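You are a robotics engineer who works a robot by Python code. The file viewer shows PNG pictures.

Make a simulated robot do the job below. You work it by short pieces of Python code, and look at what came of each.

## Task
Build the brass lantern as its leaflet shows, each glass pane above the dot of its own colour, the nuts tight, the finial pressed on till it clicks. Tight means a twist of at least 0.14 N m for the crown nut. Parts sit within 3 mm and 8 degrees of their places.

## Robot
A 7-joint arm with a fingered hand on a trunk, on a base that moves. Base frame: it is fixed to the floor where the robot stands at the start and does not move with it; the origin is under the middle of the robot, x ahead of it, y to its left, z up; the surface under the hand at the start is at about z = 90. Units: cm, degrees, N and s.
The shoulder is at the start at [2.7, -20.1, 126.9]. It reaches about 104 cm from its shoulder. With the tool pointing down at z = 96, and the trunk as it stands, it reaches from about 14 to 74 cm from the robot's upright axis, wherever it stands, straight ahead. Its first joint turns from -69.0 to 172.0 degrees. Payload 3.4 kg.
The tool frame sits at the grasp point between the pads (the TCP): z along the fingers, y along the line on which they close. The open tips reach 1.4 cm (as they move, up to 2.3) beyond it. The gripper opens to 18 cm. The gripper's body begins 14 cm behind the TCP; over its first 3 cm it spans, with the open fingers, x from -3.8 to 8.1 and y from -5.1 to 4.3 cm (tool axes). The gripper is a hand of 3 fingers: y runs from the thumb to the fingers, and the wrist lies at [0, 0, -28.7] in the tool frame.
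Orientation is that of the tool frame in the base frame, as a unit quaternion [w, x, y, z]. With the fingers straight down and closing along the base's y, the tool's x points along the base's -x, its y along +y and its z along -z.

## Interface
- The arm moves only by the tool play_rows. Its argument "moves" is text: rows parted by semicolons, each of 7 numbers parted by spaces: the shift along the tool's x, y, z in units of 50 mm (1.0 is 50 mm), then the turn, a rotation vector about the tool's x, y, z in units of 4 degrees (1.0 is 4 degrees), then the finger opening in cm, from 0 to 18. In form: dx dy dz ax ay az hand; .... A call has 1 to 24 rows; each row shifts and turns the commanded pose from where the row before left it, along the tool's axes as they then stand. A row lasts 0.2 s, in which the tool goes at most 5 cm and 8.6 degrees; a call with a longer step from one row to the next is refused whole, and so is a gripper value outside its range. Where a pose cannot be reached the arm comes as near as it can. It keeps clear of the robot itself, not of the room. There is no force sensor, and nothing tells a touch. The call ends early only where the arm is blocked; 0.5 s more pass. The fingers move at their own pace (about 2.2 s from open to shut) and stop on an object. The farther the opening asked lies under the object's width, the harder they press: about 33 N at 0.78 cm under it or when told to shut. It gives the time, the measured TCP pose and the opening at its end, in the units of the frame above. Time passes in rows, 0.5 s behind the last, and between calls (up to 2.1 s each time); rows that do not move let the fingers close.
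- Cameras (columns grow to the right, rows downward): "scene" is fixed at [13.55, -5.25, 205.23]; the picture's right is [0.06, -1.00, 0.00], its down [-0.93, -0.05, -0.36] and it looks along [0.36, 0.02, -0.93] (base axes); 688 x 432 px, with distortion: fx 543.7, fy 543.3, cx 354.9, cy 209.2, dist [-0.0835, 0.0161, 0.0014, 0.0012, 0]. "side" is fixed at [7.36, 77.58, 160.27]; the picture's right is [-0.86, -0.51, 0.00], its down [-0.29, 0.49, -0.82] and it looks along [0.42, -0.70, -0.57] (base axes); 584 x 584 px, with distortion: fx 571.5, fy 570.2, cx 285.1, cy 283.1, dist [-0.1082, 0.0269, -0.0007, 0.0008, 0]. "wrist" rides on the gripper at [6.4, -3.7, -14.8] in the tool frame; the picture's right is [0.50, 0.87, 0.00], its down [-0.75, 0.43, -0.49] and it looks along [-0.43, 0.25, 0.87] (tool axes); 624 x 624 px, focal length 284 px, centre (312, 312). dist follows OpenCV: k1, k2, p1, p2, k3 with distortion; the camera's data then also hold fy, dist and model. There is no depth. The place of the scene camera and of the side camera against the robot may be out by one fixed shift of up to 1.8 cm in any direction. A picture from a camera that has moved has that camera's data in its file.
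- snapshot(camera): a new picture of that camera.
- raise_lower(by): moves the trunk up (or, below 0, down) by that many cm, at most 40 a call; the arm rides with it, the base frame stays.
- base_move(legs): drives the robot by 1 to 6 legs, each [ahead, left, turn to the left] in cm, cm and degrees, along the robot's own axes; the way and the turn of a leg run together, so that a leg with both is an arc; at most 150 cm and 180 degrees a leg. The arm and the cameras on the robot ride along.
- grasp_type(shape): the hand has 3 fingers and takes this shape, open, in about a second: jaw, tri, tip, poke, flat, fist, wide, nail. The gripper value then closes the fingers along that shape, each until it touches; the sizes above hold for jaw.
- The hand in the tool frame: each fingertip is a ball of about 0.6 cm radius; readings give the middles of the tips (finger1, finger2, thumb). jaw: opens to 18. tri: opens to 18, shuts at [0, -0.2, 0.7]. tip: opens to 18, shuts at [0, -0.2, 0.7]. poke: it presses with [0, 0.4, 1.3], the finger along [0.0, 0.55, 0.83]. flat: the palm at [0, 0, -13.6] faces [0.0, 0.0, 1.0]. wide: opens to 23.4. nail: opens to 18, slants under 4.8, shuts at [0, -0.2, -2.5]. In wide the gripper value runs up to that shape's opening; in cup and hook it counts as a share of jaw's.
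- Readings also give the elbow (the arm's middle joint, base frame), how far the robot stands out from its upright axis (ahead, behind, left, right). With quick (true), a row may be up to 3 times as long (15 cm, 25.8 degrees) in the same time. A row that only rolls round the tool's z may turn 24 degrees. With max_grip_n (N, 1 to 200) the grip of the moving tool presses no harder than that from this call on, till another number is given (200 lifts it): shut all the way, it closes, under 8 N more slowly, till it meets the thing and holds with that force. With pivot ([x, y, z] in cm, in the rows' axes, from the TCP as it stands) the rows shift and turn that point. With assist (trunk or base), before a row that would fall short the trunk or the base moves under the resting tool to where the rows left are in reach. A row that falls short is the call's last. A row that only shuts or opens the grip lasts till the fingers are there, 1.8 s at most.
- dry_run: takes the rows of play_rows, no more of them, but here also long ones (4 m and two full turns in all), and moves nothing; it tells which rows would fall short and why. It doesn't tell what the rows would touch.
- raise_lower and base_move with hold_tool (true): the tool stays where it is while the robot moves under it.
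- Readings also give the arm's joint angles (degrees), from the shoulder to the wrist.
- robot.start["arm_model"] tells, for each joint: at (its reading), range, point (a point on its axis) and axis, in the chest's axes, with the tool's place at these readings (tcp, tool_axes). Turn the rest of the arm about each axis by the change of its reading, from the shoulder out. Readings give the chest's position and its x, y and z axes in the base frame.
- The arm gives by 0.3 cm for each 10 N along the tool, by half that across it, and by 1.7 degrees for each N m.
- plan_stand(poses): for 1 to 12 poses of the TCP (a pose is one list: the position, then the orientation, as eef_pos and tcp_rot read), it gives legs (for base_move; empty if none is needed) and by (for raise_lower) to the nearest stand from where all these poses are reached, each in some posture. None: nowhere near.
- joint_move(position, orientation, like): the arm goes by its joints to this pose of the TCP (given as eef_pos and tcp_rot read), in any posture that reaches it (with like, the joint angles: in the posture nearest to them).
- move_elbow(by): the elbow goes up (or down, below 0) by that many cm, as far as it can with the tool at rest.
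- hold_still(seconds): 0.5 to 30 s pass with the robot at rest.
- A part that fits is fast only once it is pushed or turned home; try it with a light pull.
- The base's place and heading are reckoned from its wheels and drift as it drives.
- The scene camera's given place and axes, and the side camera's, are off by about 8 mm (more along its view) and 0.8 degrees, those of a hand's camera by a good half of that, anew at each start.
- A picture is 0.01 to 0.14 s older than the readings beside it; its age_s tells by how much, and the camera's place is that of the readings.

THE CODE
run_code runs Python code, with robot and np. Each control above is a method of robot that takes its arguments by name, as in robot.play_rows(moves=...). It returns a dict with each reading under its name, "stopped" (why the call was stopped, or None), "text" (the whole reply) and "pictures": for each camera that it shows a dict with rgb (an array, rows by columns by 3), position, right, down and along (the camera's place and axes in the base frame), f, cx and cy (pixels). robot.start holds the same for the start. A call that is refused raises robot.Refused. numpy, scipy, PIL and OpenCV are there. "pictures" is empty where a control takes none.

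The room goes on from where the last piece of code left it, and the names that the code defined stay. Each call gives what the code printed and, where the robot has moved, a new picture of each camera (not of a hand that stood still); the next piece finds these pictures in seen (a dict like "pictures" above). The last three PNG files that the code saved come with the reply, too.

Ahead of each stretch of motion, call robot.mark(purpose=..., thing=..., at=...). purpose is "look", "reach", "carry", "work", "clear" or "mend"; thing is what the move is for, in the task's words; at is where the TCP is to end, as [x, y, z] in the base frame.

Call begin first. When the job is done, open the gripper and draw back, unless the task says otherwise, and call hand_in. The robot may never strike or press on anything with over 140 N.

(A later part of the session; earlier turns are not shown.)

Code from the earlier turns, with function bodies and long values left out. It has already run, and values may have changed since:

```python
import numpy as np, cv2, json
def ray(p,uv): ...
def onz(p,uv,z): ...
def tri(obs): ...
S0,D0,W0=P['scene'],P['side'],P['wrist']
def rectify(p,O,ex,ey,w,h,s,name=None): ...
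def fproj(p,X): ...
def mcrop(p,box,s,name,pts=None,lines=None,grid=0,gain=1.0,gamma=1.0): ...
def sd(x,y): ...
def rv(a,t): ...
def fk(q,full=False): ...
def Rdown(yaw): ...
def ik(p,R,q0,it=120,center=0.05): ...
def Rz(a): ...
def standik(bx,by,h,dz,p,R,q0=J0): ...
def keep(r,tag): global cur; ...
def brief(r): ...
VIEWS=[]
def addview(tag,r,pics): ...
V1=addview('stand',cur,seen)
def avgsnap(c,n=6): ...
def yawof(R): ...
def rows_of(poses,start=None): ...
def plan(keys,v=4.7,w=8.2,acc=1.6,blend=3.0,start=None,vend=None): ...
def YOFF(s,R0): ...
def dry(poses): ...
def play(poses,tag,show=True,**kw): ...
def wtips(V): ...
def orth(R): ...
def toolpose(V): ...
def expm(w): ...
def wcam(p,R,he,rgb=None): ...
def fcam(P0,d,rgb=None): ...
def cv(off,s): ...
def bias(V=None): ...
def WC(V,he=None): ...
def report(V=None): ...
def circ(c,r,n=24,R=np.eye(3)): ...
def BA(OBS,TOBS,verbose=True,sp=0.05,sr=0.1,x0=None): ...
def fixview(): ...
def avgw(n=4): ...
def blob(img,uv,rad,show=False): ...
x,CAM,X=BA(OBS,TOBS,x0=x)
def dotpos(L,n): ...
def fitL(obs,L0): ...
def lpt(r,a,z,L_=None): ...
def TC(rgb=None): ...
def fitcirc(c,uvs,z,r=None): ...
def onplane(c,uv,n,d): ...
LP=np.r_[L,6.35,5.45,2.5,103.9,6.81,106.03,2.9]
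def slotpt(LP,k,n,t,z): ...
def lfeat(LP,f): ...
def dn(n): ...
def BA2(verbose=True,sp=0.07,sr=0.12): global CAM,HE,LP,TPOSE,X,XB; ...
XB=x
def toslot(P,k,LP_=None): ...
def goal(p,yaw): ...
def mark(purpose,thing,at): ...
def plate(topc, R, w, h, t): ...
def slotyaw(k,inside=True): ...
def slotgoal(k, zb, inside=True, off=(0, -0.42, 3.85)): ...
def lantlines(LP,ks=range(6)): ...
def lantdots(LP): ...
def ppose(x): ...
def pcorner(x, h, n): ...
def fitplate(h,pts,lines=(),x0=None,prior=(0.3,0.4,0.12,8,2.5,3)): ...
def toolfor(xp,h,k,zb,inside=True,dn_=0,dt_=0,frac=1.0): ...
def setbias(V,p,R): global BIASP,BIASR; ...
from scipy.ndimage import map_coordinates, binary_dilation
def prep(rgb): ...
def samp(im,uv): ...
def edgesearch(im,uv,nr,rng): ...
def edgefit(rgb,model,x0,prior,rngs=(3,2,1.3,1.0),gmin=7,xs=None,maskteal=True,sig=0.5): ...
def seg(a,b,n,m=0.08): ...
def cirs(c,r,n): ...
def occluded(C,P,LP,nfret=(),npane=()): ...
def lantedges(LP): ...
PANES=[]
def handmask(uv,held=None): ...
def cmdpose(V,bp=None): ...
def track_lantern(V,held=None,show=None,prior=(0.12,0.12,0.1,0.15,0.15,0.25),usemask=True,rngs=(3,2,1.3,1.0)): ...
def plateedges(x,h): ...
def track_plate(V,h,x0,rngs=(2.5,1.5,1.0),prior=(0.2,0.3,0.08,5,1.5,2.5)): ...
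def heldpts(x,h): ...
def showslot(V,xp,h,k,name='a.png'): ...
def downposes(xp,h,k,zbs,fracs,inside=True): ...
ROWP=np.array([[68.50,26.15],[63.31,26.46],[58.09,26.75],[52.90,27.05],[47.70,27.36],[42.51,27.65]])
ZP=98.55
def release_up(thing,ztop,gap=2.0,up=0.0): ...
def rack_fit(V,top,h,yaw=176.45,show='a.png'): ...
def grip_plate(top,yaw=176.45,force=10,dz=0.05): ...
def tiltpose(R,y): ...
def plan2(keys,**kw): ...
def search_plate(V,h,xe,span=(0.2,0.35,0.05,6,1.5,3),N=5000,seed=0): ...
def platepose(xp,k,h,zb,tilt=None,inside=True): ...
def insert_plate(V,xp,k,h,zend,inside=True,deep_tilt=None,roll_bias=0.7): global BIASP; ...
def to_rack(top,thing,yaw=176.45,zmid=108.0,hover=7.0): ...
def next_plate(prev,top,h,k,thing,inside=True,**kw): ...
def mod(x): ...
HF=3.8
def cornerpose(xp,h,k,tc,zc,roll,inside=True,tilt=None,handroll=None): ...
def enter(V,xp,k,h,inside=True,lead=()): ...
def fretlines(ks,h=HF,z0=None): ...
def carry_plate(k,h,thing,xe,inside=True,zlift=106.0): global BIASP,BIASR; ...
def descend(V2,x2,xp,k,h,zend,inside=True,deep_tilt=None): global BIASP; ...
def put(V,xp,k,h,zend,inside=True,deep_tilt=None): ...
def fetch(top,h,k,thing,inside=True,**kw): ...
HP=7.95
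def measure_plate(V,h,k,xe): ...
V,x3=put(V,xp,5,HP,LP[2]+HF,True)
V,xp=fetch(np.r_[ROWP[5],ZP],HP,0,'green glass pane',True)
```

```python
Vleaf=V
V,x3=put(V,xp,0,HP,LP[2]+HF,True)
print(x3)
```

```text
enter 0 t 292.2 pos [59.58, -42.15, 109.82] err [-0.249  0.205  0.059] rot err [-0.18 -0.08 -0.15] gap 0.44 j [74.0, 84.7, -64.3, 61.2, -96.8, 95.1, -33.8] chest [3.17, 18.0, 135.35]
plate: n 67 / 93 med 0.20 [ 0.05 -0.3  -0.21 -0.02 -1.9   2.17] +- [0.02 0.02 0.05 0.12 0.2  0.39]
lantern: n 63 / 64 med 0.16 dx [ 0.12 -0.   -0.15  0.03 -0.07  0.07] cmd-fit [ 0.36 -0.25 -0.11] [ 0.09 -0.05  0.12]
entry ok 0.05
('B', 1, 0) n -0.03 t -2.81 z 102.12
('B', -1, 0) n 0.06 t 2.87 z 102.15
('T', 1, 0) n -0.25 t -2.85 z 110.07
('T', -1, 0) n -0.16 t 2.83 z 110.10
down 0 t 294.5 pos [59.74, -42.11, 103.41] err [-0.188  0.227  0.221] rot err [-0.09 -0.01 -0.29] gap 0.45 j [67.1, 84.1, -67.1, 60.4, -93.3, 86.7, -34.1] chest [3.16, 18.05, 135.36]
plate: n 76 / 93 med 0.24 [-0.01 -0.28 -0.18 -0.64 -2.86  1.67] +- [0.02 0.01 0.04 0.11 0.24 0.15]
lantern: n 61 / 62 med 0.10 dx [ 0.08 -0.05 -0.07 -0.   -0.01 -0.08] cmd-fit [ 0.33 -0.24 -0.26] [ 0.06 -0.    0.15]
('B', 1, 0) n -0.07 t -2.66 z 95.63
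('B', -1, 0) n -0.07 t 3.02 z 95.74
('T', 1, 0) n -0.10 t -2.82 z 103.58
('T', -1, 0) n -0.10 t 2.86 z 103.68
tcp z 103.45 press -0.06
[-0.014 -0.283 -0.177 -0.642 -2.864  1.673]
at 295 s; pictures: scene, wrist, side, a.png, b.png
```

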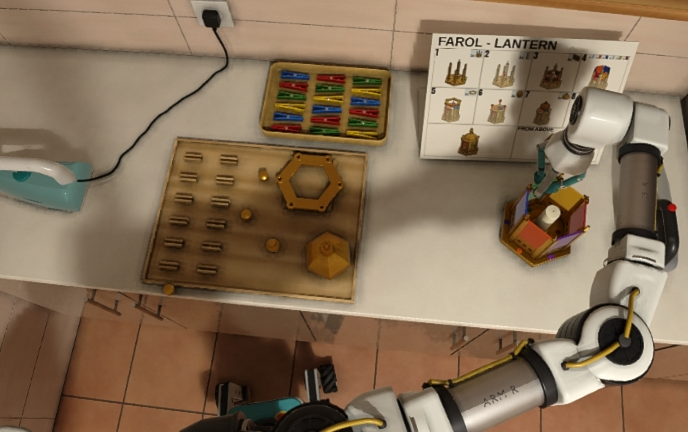

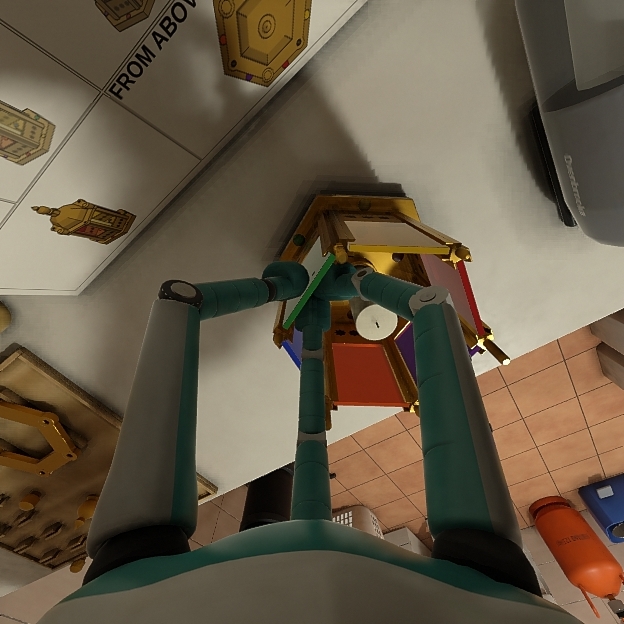

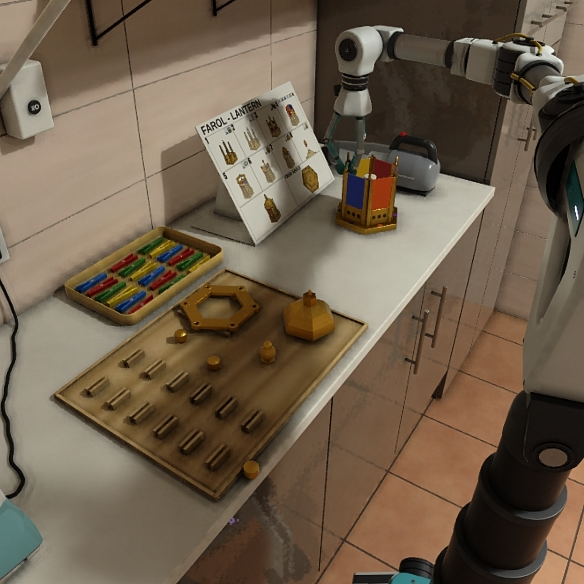

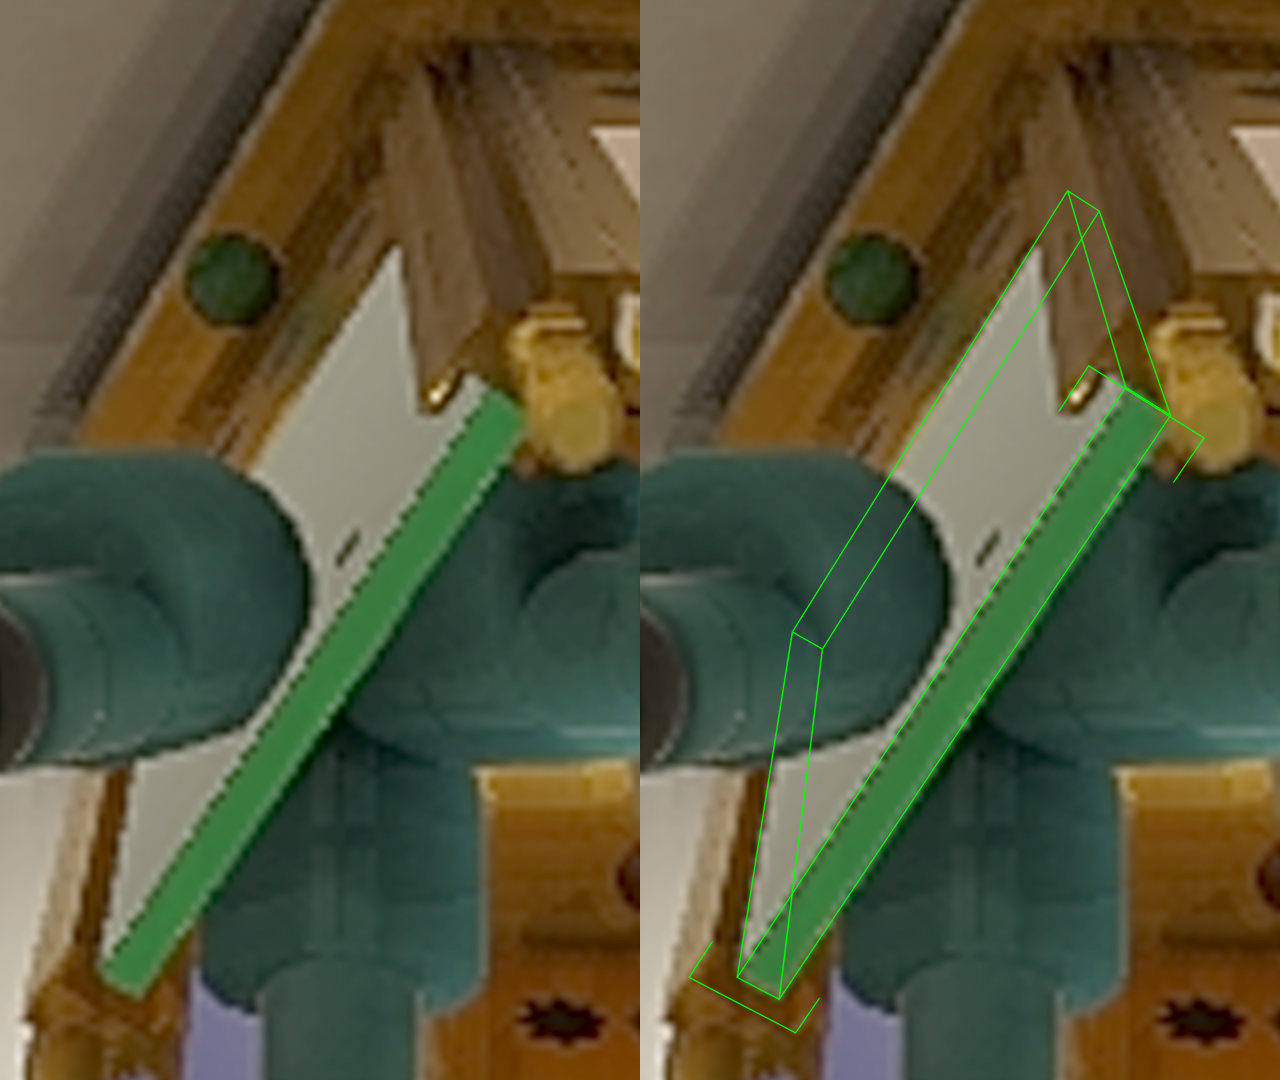

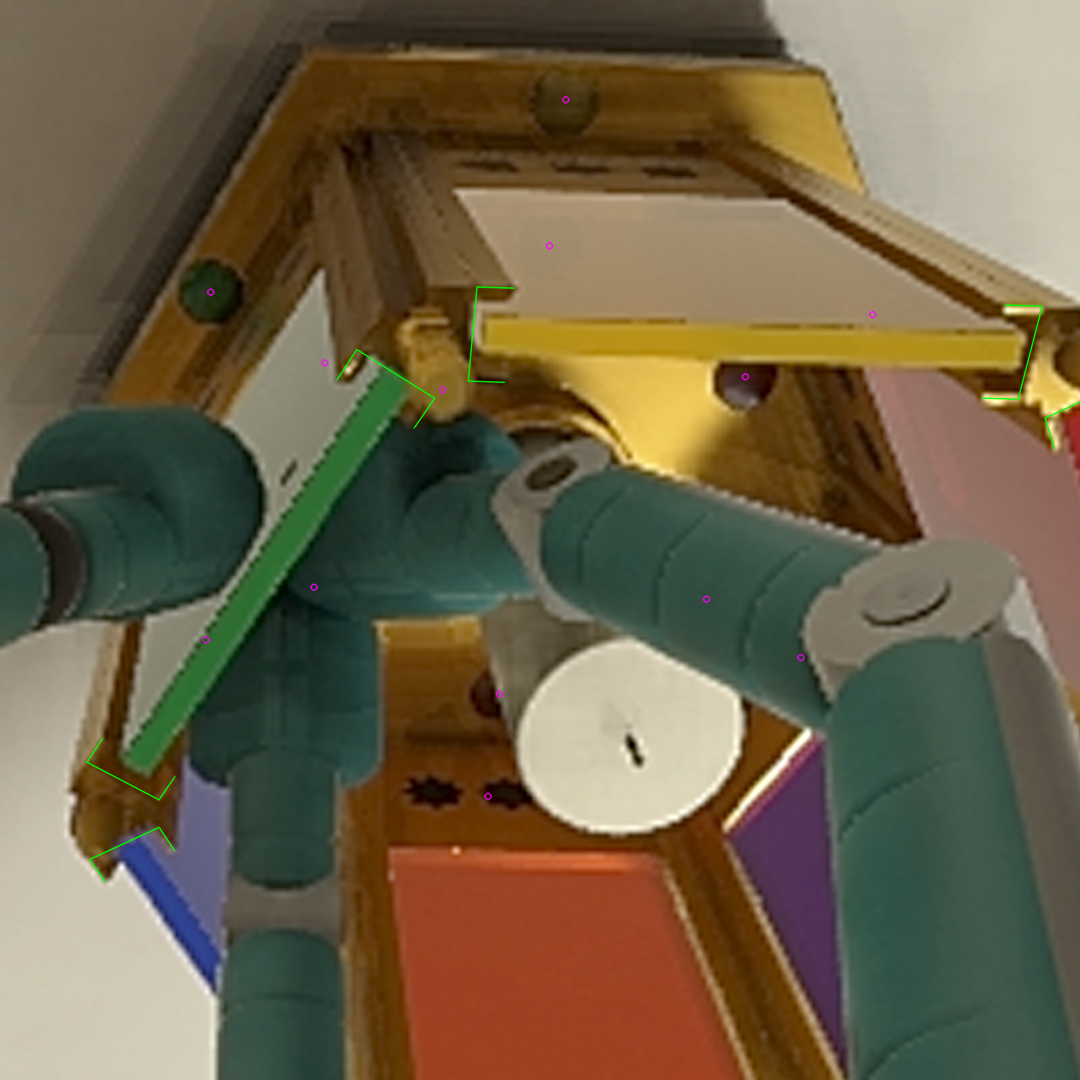

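```python
import inspect
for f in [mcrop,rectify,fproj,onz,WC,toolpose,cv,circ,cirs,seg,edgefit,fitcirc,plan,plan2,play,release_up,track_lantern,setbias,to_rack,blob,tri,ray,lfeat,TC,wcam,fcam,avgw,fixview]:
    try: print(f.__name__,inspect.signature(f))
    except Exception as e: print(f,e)
print(len(VIEWS), VIEWS[0].keys())
print({k:np.round(v,2) for k,v in X.items() if k.startswith('h')})
C0=np.array([63.7,6.8,92.1])
for i,Vv in enumerate(VIEWS):
    c=WC(Vv); uv=fproj(c,C0[None])[0]; p,R=toolpose(Vv)
    d=np.linalg.norm(c['position']-C0) if isinstance(c,dict) else None
    if d<45 and 0<uv[0]<624 and 0<uv[1]<624: print(i,np.round(p,1),np.round(uv),round(d,1))
```

```text
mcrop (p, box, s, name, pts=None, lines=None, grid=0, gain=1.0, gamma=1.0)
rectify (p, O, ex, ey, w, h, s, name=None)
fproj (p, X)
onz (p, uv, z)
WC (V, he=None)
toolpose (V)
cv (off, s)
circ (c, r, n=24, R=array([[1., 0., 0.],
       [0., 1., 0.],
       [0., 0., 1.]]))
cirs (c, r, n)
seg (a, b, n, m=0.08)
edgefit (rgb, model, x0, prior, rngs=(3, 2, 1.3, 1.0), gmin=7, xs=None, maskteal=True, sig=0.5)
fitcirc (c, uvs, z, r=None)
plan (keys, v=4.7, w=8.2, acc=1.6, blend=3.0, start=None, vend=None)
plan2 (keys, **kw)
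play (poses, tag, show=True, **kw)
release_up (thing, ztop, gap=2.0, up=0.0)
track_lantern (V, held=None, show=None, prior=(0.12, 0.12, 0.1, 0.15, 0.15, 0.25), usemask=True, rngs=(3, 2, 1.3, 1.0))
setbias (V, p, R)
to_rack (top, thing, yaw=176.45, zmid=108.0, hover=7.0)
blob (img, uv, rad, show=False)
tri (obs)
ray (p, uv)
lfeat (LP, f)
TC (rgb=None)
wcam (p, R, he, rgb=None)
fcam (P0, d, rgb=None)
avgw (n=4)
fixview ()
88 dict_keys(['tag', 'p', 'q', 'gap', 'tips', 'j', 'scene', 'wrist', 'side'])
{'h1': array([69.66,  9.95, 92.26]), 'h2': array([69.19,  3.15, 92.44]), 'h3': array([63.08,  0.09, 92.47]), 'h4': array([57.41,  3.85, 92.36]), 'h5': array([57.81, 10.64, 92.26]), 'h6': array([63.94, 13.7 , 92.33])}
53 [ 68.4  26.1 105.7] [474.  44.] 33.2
at 295 s; pictures: none, as the robot has not moved
```

```python
for i,Vv in enumerate(VIEWS):
    c=WC(Vv); uv=fproj(c,C0[None])[0]; p,R=toolpose(Vv)
    d=np.linalg.norm(c['position']-C0)
    if d<50: print(i,Vv['tag'],np.round(p,1),np.round(uv),round(d,1))
print(np.round(toolpose(V1)[0],1), V1['tag'])
```

```text
0 stand [ 51.7   9.8 122.2] [249. 254.] 49.3
2 at candle [46.9 48.5 97.5] [-1382. -2356.] 44.3
3 grip candle [46.9 48.3 97.9] [-1184. -2044.] 44.3
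9 pre F1 [ 68.5  34.8 101.9] [ 625. -170.] 34.4
10 grip F1 [68.5 34.7 94.4] [ 867. -417.] 29.0
17 pre brass panel [ 63.4  34.8 101.5] [ 569. -257.] 33.3
18 grip [63.5 35.  94.4] [ 791. -606.] 28.4
21 down 1 [ 55.3 -38.3  95.7] [-714. -333.] 47.3
23 pre brass panel [ 58.3  35.3 101.5] [ 498. -381.] 33.4
24 grip [58.3 35.2 94.5] [ 679. -885.] 28.4
27 mend F3 [ 50.4 -40.1 107.2] [-656. 8040.] 48.3
28 enter 2 [ 50.4 -40.  104.8] [  10. 2358.] 45.7
29 unroll F3 [ 50.4 -40.2 102.6] [  730. -3213.] 49.2
30 F3 down [ 50.3 -40.2  94.8] [-234. 4731.] 45.6
32 pre brass panel [ 53.2  35.5 101.4] [ 401. -509.] 34.2
33 grip [53.  35.6 94.6] [  507. -1342.] 29.6
34 lift [ 53.1  35.6 106.3] [ 377. -336.] 38.0
39 pre brass panel [ 47.9  35.9 101.5] [ 280. -697.] 35.9
40 grip [48.  35.9 94.5] [  242. -2124.] 31.3
41 lift [ 47.9  35.8 106.2] [ 290. -440.] 39.4
46 pre brass panel [ 42.7  36.3 101.7] [ 134. -913.] 38.4
47 grip [42.8 36.2 94.5] [ -322. -3670.] 34.0
48 lift [ 42.6  36.2 106.3] [ 191. -572.] 41.6
53 pre blue glass pane [ 68.4  26.1 105.7] [474.  44.] 33.2
54 grip [68.1 26.3 98.6] [536.  -6.] 27.0
59 pre orange glass pane [ 63.1  26.6 105.7] [427.  -8.] 32.4
60 grip [63.  26.6 98.5] [475. -79.] 25.9
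65 pre purple glass pane [ 57.9  26.8 105.5] [366. -60.] 32.3
66 grip [57.7 26.8 98.5] [ 390. -160.] 26.1
71 pre red glass pane [ 52.7  27.  105.6] [ 301. -116.] 33.2
72 grip [52.6 27.2 98.5] [ 296. -261.] 27.3
77 pre yellow glass pane [ 47.4  27.5 105.4] [ 223. -201.] 34.8
78 grip [47.4 27.5 98.4] [ 170. -407.] 29.2
83 pre green glass pane [ 42.3  27.8 105.4] [ 137. -277.] 37.2
84 grip [42.3 27.6 98.5] [  20. -544.] 32.0
[ 51.7   9.8 122.2] stand
at 295 s; pictures: none, as the robot has not moved
```

```python
from PIL import Image
c=WC(VIEWS[0]); mcrop(c,(195,200,305,310),10,'a.png',grid=10)
side=fcam(D0,XB[12:18],avgsnap('side')['rgb'] if isinstance(avgsnap('side'),dict) else avgsnap('side'))
mcrop(side,(165,265,345,385),7,'b.png',grid=10)
mcrop(WC(VIEWS[53]),(390,0,560,120),7,'c.png',grid=10)
```

```text
side diff 0.823085749358854
side diff 0.8235333786826797
at 295 s; pictures: a.png, b.png, c.png
```

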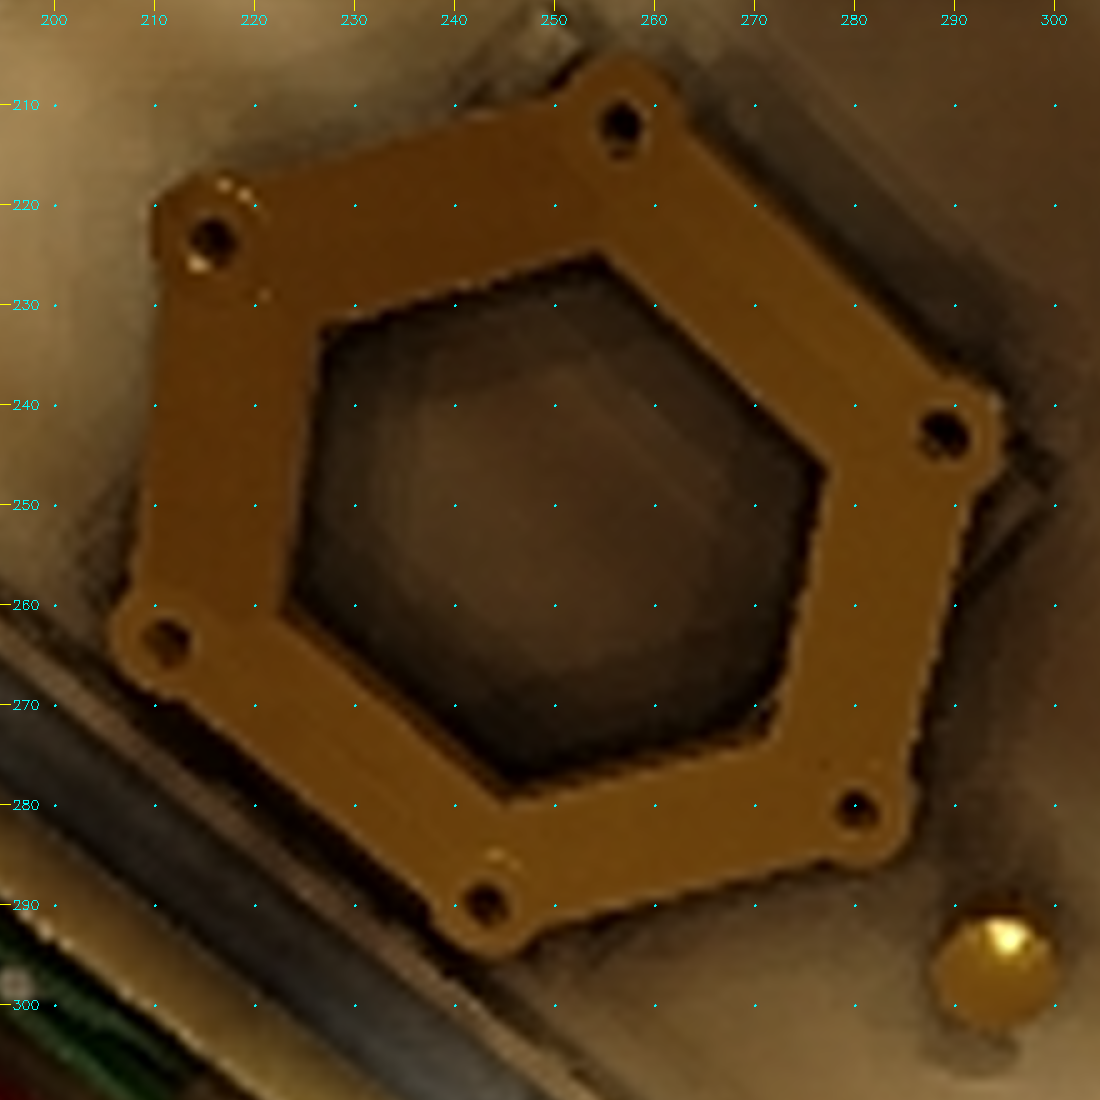

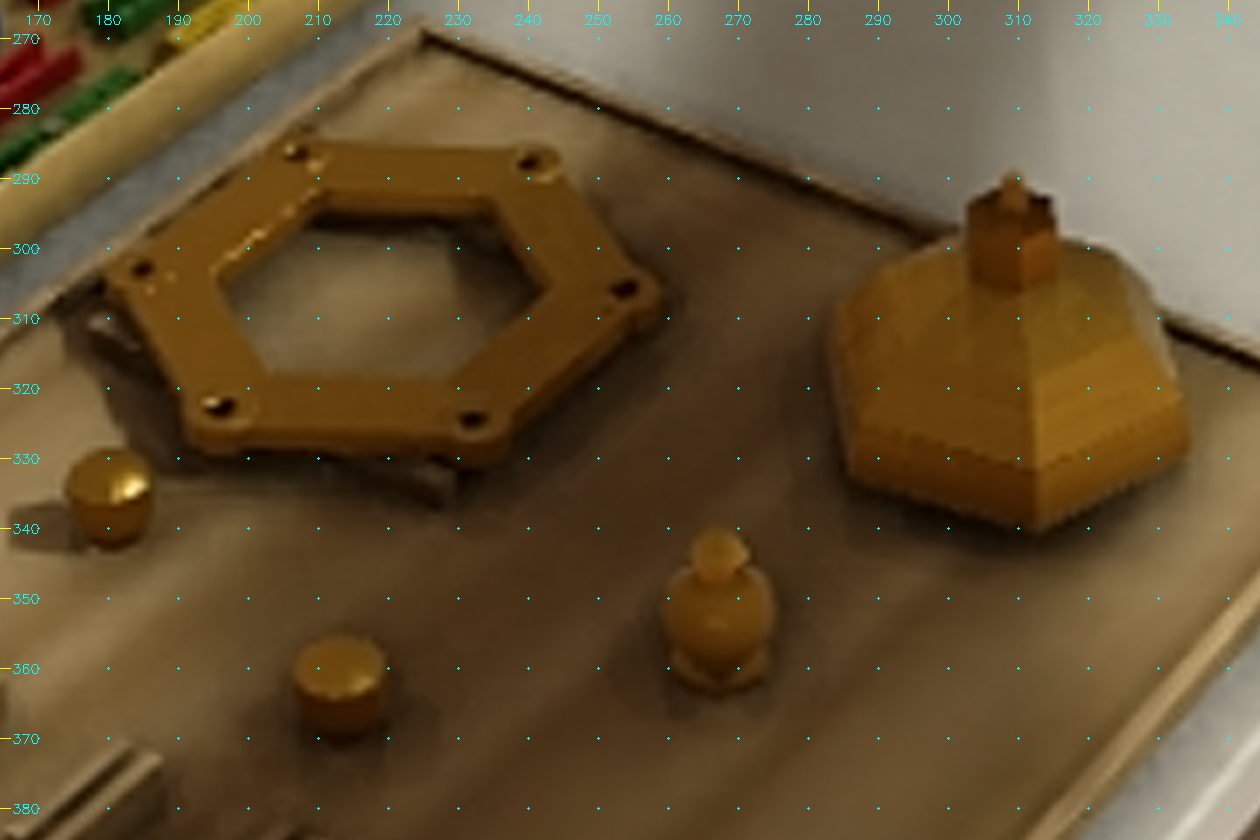

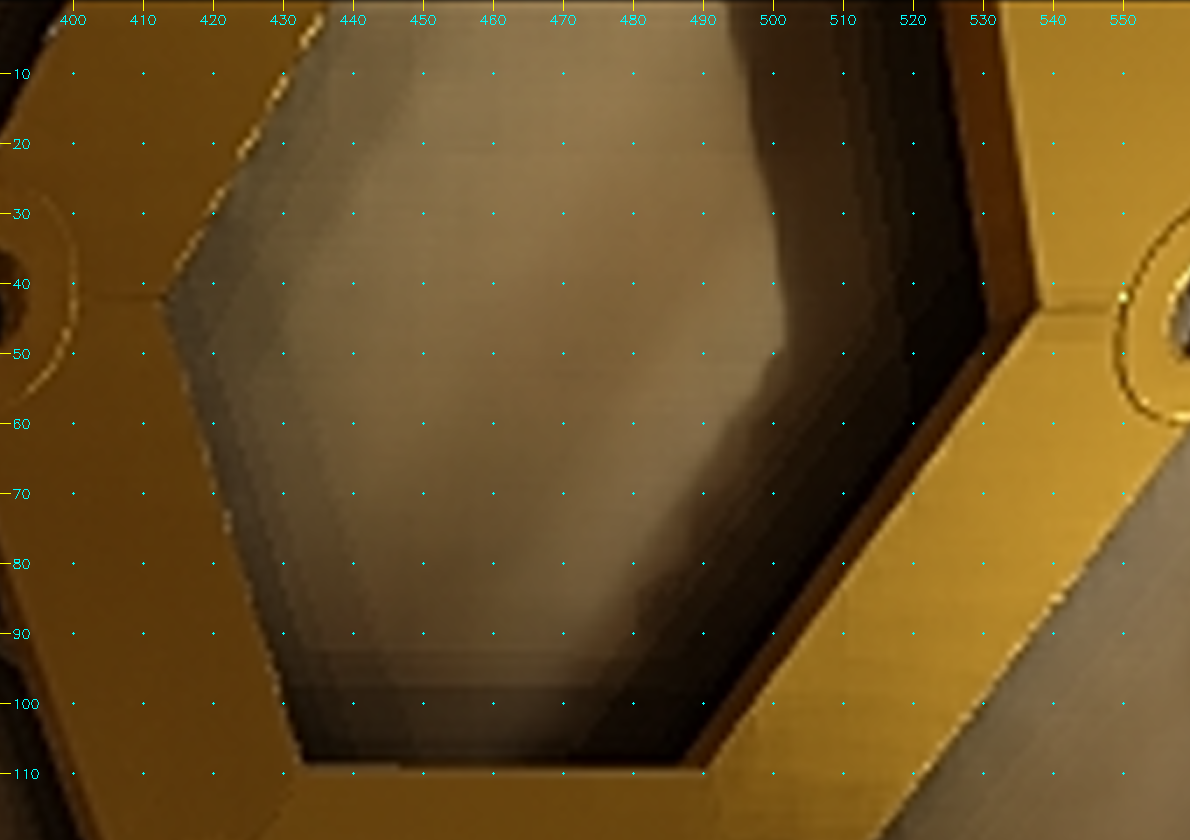

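```python
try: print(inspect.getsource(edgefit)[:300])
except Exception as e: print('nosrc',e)
import cv2
from scipy.optimize import least_squares
from scipy.ndimage import map_coordinates, gaussian_filter
scene=fcam(S0,XB[6:12],avgsnap('scene'))
print(type(avgsnap), side.keys(), type(side['rgb']), side['rgb'].dtype, side['rgb'].shape)
mcrop(WC(VIEWS[53]),(350,0,624,190),4,'a.png',grid=10)
mcrop(WC(VIEWS[59]),(310,0,560,150),5,'b.png',grid=10)
mcrop(scene,(265,135,365,225),10,'c.png',grid=10)
print(VIEWS[0]['gap'],VIEWS[0]['tips'])
```

```text
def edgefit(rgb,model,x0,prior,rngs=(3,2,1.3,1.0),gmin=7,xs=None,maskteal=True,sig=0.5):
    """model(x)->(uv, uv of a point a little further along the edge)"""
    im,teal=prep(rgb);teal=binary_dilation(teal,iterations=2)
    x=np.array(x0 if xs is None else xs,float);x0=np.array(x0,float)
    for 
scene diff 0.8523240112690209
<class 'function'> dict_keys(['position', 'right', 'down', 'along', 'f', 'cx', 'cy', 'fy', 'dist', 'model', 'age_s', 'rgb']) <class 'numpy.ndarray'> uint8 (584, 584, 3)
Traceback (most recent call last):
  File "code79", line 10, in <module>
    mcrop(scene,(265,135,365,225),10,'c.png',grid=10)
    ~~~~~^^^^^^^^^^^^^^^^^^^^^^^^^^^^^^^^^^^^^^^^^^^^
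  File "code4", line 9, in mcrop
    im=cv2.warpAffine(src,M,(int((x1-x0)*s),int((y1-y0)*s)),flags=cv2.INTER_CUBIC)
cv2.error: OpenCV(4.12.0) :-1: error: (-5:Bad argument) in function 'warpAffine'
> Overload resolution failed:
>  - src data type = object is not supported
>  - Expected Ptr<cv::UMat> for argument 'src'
at 295 s; pictures: a.png, b.png
```

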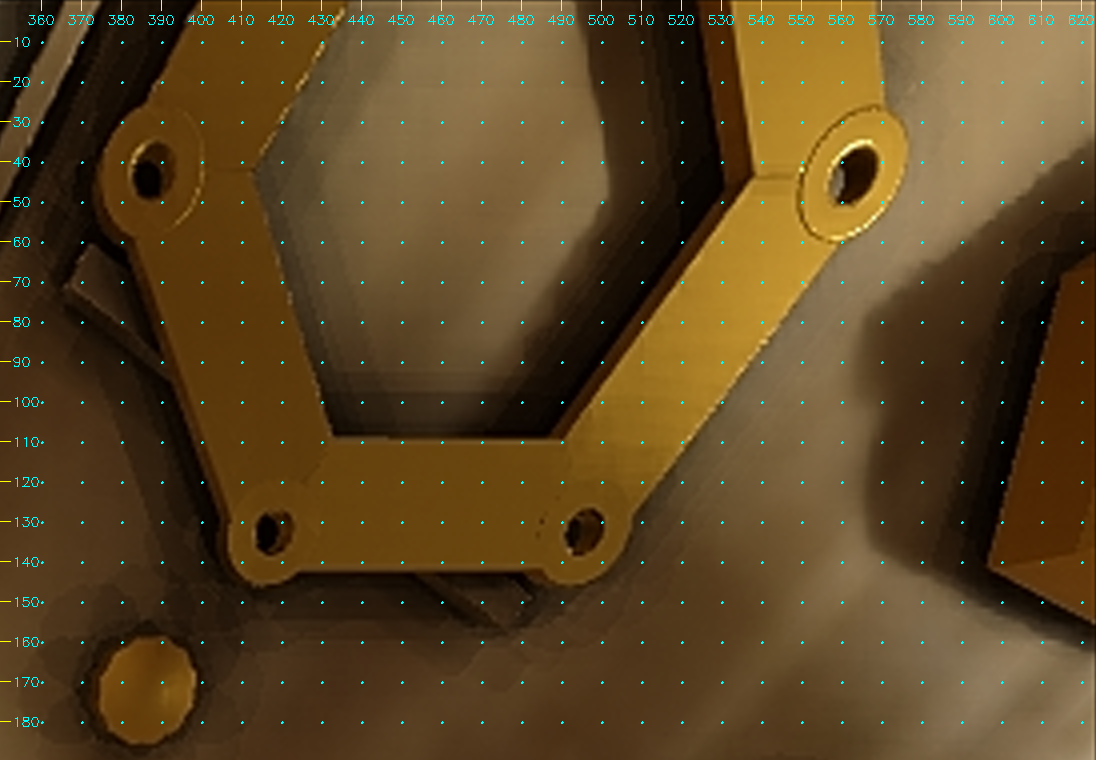

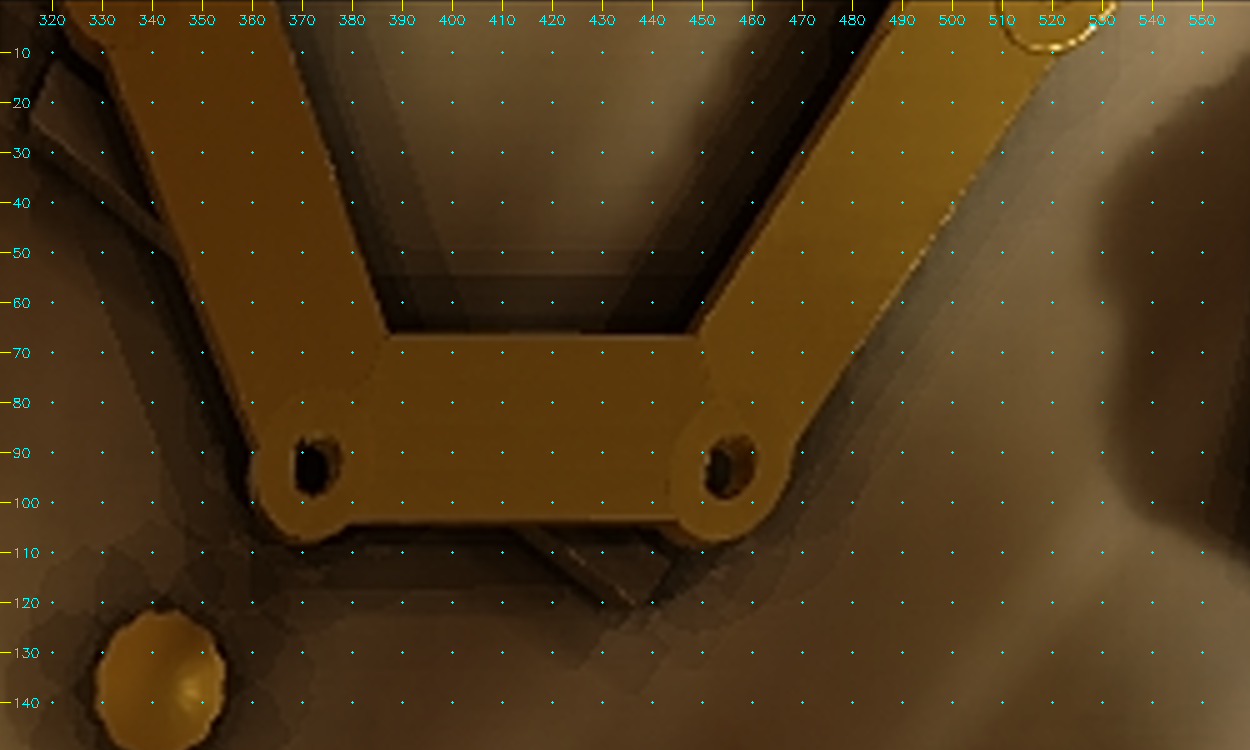

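```python
scene=fcam(S0,XB[6:12],avgsnap('scene')['rgb'])
RG=dict(ai=4.0,ao=6.3,rh=6.82,hr=0.42,br=1.05,th=0.8)
def pol(r,a,z=0.): a=np.radians(a);return np.array([r*np.cos(a),r*np.sin(a),z])
def ringedges(G,cam_local=None,holes=True):
    # ring frame: origin centre of top face, z up, flats' normals at 60k deg
    S=[];c30=np.cos(np.pi/6)
    for k in range(6):
        a=60*k;n=pol(1,a);t=pol(1,a+90)
        for ap,sg,hw in ((G['ai'],-1,G['ai']*0.577-0.15),(G['ao'],1,2.3)):
            S.append(seg(n*ap-t*hw,n*ap+t*hw,8))
            if cam_local is not None:
                d=cam_local-n*ap
                if sg*(d@n)/d[2]>0.35:
                    o=np.array([0,0,-G['th']]);hw2=hw-0.5
                    S.append(seg(n*ap-t*hw2+o,n*ap+t*hw2+o,8))
        if holes: S.append(cirs(pol(G['rh'],a+30),G['hr'],10))
        th=np.radians(a+30+np.linspace(-60,60,6));f=lambda th:pol(G['rh'],a+30)+np.c_[G['br']*np.cos(th),G['br']*np.sin(th),0*th]
        S.append((f(th),f(th+0.02)))
    return np.vstack([s[0] for s in S]),np.vstack([s[1] for s in S])
def ringlines(G,T=lambda P:P,bottom=True):
    ls=[]
    for z in ((0,-G['th']) if bottom else (0,)):
        ls.append(T(np.array([pol(G['ai']/0.866,30+60*k,z) for k in range(7)])))
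        ls.append(T(np.array([pol(G['ao']/0.866,30+60*k,z) for k in range(7)])))
    for k in range(6):
        ls.append(T(circ(pol(G['rh'],30+60*k),G['hr'])));ls.append(T(circ(pol(G['rh'],30+60*k),G['br'])))
    return ls
def Rz(a): return expm([0,0,a])
def multifit(cams,model,x0,prior,rngs=(3,2,1.3,1.0),gmin=6,sig=0.5,masks=None):
    """cams: list of rgb; model(x)->list of (uv,uv2)"""
    pr=[prep(r) for r in cams];x=np.array(x0,float);x0=x.copy()
    for rng in rngs:
        M=model(x);D=[]
        for i,((im,teal),(uv,uv2)) in enumerate(zip(pr,M)):
            teal=binary_dilation(teal,iterations=2)
            t=uv2-uv;t/=np.linalg.norm(t,axis=1)[:,None]+1e-9;nr=np.c_[-t[:,1],t[:,0]]
            d,g=edgesearch(im,uv,nr,rng);ij=np.clip(uv.round().astype(int),0,[im.shape[1]-1,im.shape[0]-1])
            ok=(g>gmin)&(uv>3).all(1)&(uv[:,0]<im.shape[1]-4)&(uv[:,1]<im.shape[0]-4)&~teal[ij[:,1],ij[:,0]]
            if masks is not None and masks[i] is not None: ok&=~masks[i](uv)
            D.append((uv+d[:,None]*nr,nr,ok,np.clip(g/25,0.3,1)[ok]))
        def res(x):
            out=[]
            for (uv,_),(tg,nr,ok,w) in zip(model(x),D):
                e=((uv-tg)*nr).sum(1)[ok]/sig;out.append(np.sign(e)*np.sqrt(np.log1p(e*e))*w)
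            return np.r_[np.concatenate(out),(x-x0)/prior]
        s=least_squares(res,x,max_nfev=20);x=s.x
    info=[(int(ok.sum()),len(ok),round(float(np.median(np.abs(((uv-tg)*nr).sum(1)[ok]))),2) if ok.any() else None) for (uv,_),(tg,nr,ok,w) in zip(model(x),D)]
    return x,np.sqrt(np.diag(np.linalg.inv(s.jac.T@s.jac))),info
H=np.array([X['h%d'%i] for i in range(1,7)]);c0=H.mean(0);print(c0)
cams=[WC(VIEWS[0]),WC(VIEWS[53]),WC(VIEWS[59]),WC(VIEWS[54]),side,scene]
keysG=list(RG)
def mdl(x):
    G=dict(zip(keysG,x[4:10]));R=Rz(x[3]);out=[]
    for i,c in enumerate(cams):
        A,B=ringedges(G,Rz(-3).T@(c['position']-c0),holes=i in(1,2,3))
        o=x[:3]+x[10+3*i:13+3*i]
        out.append((fproj(c,A@R.T+o),fproj(c,B@R.T+o)))
    return out
x0=np.r_[c0,-3,list(RG.values()),np.zeros(18)]
pr=np.r_[1,1,1,3,.3,.3,.03,.1,.1,.3,[0.12]*12,[0.15]*6]
xr,sd,info=multifit([c['rgb'] for c in cams],mdl,x0,pr,rngs=(3,3,2,1.3,1))
print(xr.round(2),sd.round(2),info)
RG=dict(zip(keysG,xr[4:10]))
ims=[]
for i,box,s in((1,(360,0,600,160),5),(4,(170,275,270,340),12)):
    ims.append(mcrop(cams[i],box,s,None,lines=ringlines(RG,lambda P:P@Rz(xr[3]).T+xr[:3]+xr[10+3*i:13+3*i])))
Image.fromarray(ims[0]).save('a.png');Image.fromarray(ims[1]).save('b.png')
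```

```text
scene diff 0.8538975021533161
[63.514  6.895 92.353]
[63.58  6.84 92.32 -3.38  4.22  6.62  6.81  0.42  1.    0.79 -0.03 -0.06
 -0.09  0.12 -0.05  0.04  0.03 -0.02  0.03 -0.13  0.07  0.04  0.08  0.02
 -0.07 -0.07  0.06  0.05] [0.05 0.06 0.08 0.04 0.01 0.01 0.01 0.   0.01 0.02 0.06 0.06 0.08 0.06
 0.05 0.06 0.06 0.05 0.07 0.06 0.05 0.07 0.09 0.1  0.09 0.08 0.06 0.13] [(136, 140, 0.16), (137, 216, 0.18), (76, 208, 0.17), (96, 224, 0.16), (165, 172, 0.21), (153, 156, 0.23)]
at 295 s; pictures: a.png, b.png
```

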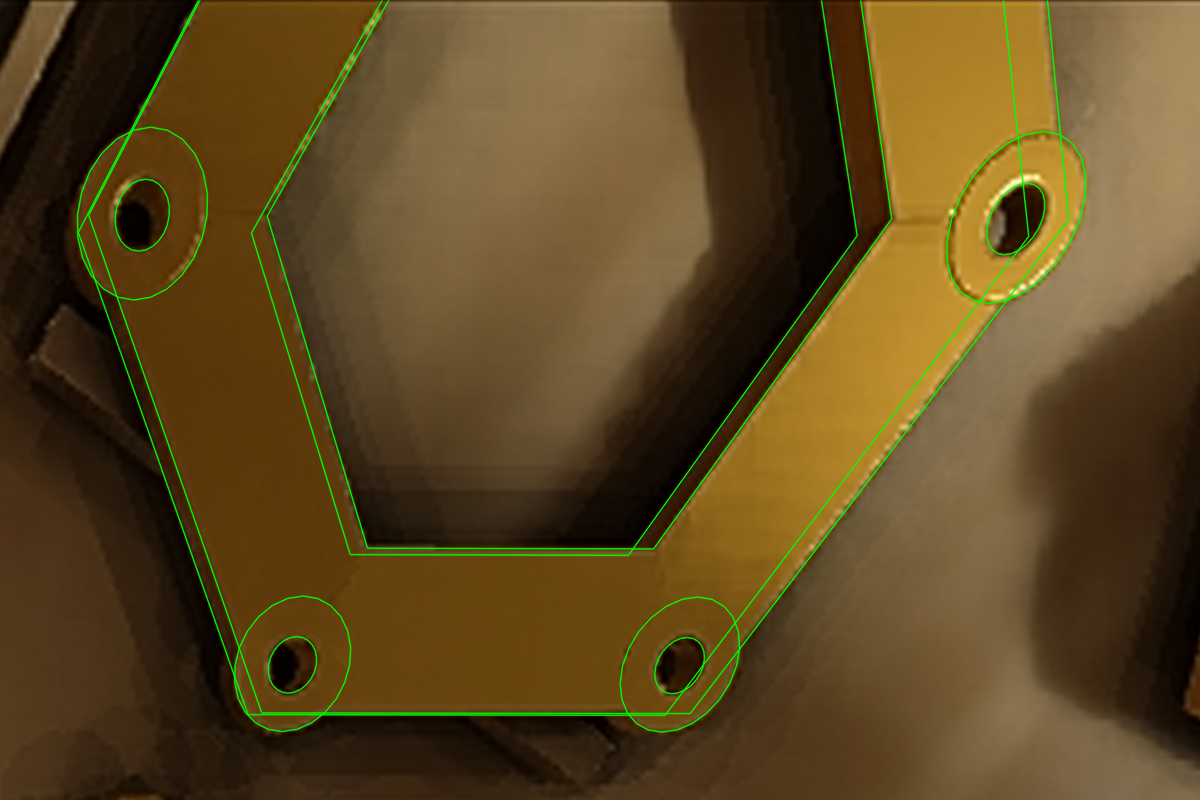

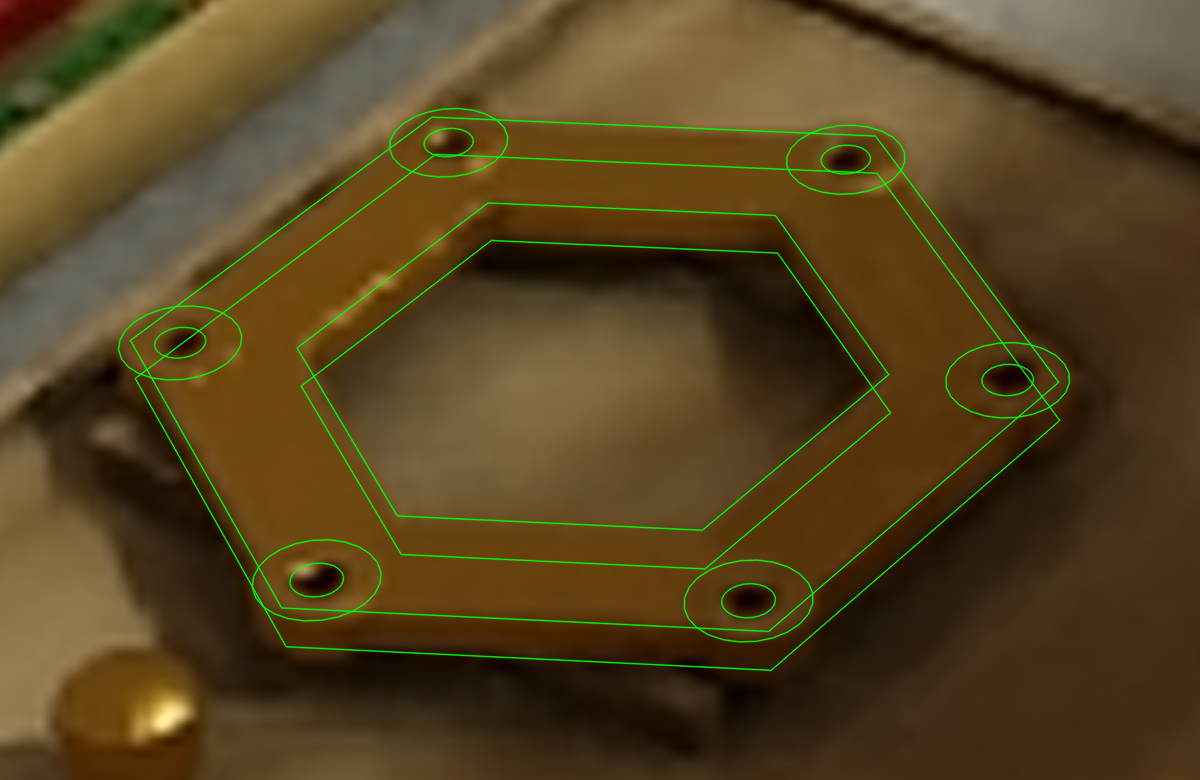

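```python
RC=xr[:3].copy();RPHI=xr[3]
Rr=Rz(RPHI);ims=[]
for i in (0,1,4,5):
    O=RC+xr[10+3*i:13+3*i]+[0,0,-0.8]+Rr@[12,12,0]
    im=rectify(cams[i],O,Rr@[0,-1,0],Rr@[-1,0,0],24,24,25)
    im=np.clip(255*(im/255.)**0.6,0,255).astype(np.uint8)
    for k in range(6):
        q=pol(RG['ao']+0.55,60*k);cv2.circle(im,(int((12-q[1])*25),int((12-q[0])*25)),15,(0,255,0) if k%2 else (255,0,255),1)
    ims.append(im)
Image.fromarray(np.vstack([np.hstack(ims[:2]),np.hstack(ims[2:])])).save('a.png')
for i,Vv in enumerate(VIEWS[:4]): print(i,Vv['gap'],Vv['tips'].tolist())
Image.fromarray(np.hstack([VIEWS[0]['wrist']['rgb'],VIEWS[1]['wrist']['rgb']])).save('b.png')
```

```text
0 17.97 [[8.31, 4.78, 0.71], [-8.29, 4.78, 0.71], [-0.01, -9.61, 0.7]]
1 6.92 [[3.57, 2.0, 0.74], [-3.61, 2.02, 0.72], [0.0, -4.04, 0.64]]
2 5.09 [[2.74, 1.63, 0.66], [-2.78, 1.6, 0.71], [0.01, -3.22, 0.75]]
3 3.12 [[1.53, 0.91, 0.68], [-1.53, 0.91, 0.62], [-0.07, -1.89, 0.53]]
at 295 s; pictures: a.png, b.png
```

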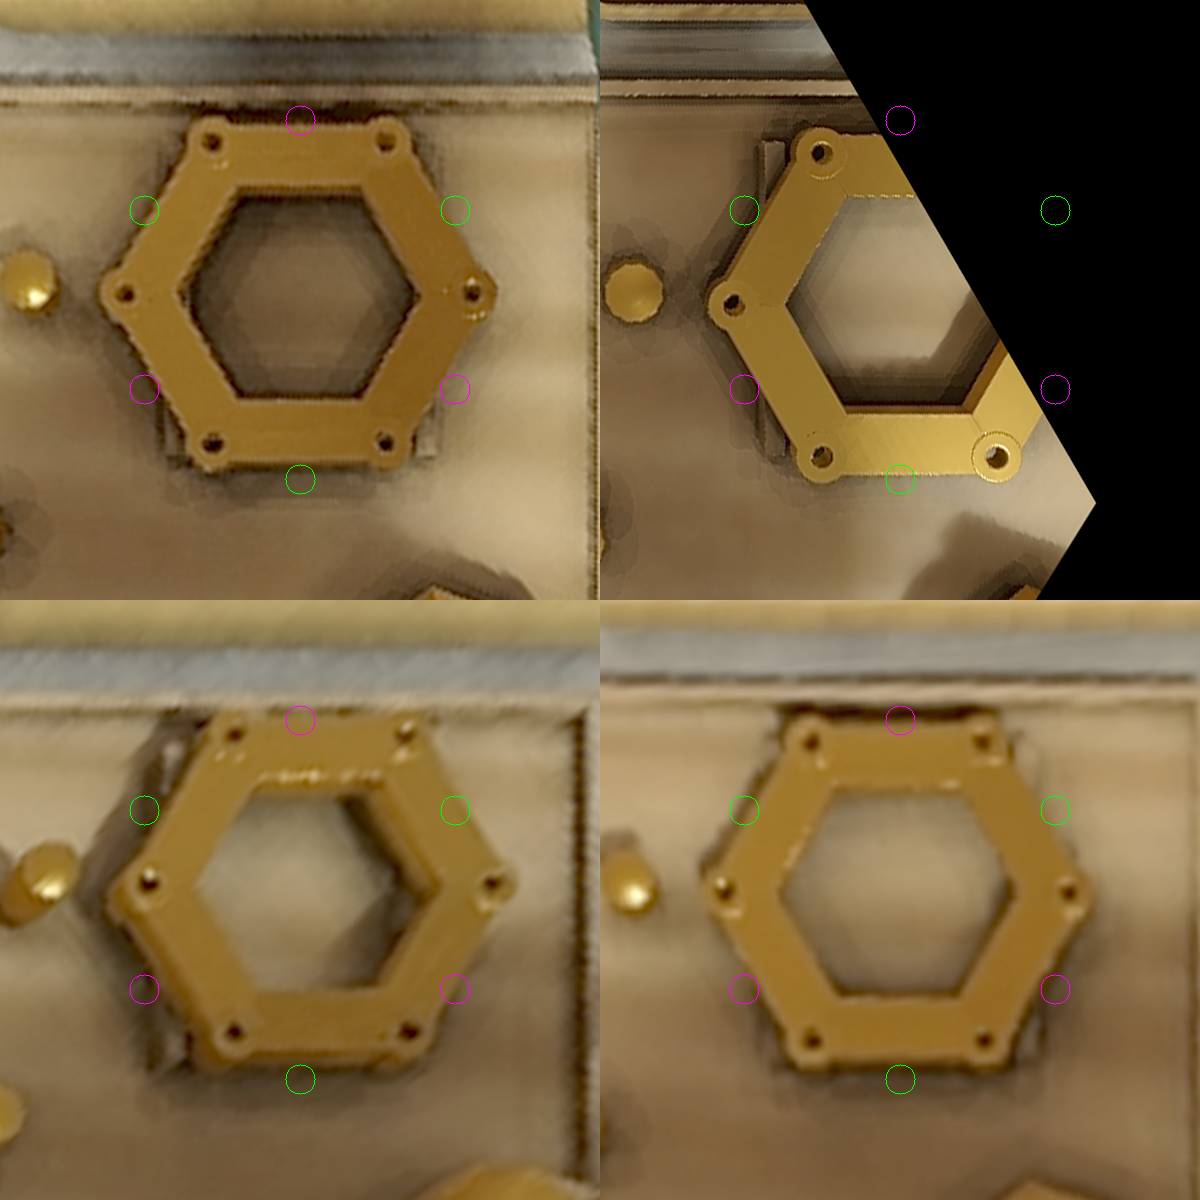

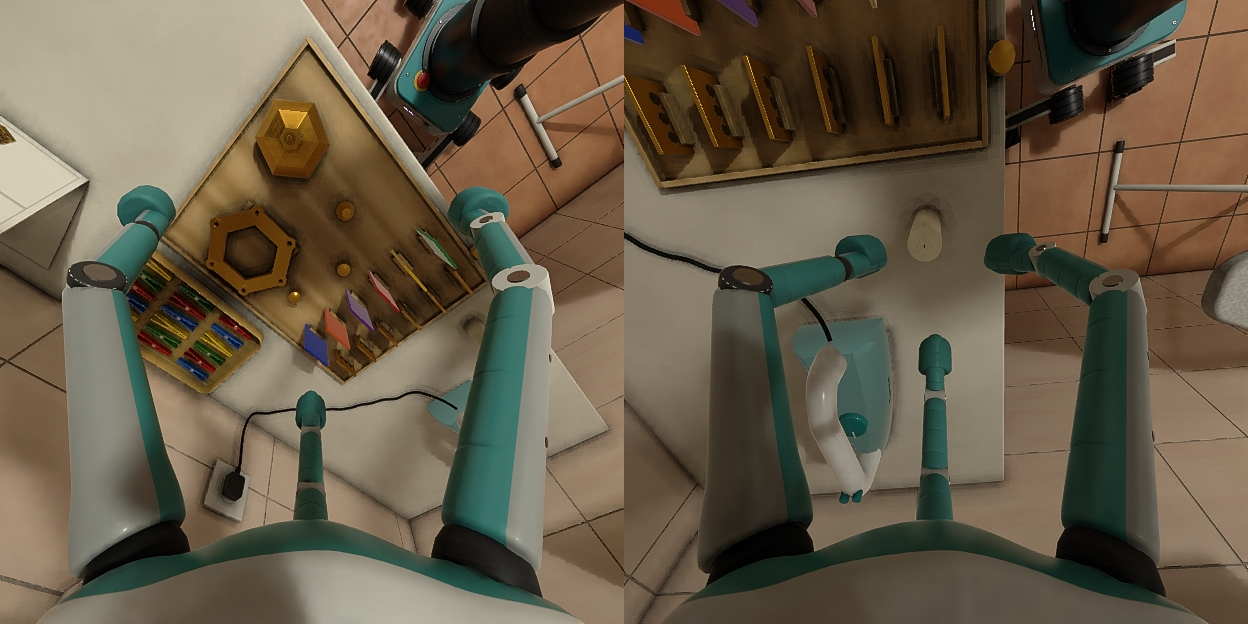

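```python
tc=TC()
def onx0(uv):
    C,v=ray(tc,uv);return C+v*(0-C[0])/v[0]
mcrop(dict(tc,rgb=VIEWS[0]['wrist']['rgb']),(50,170,200,310),6,'a.png',grid=10,pts=[[0,-9.61,0.7]])
mcrop(dict(tc,rgb=VIEWS[1]['wrist']['rgb']),(80,210,280,320),6,'b.png',grid=10,pts=[[0,-4.04,0.7]])
print(onx0((97,276)),onx0((120,279)))
sd0=fcam(D0,XB[12:18],VIEWS[0]['side']['rgb']) if 'side' in VIEWS[0] else None
p,R=toolpose(VIEWS[0]);uv=fproj(sd0,p[None])[0];print(uv)
mcrop(sd0,(uv[0]-80,uv[1]-110,uv[0]+80,uv[1]+40),6,'c.png')
```

```text
[ 0.    -8.127 -7.243] [ 0.    -7.61  -6.865]
[258.935 183.997]
at 295 s; pictures: a.png, b.png, c.png
```

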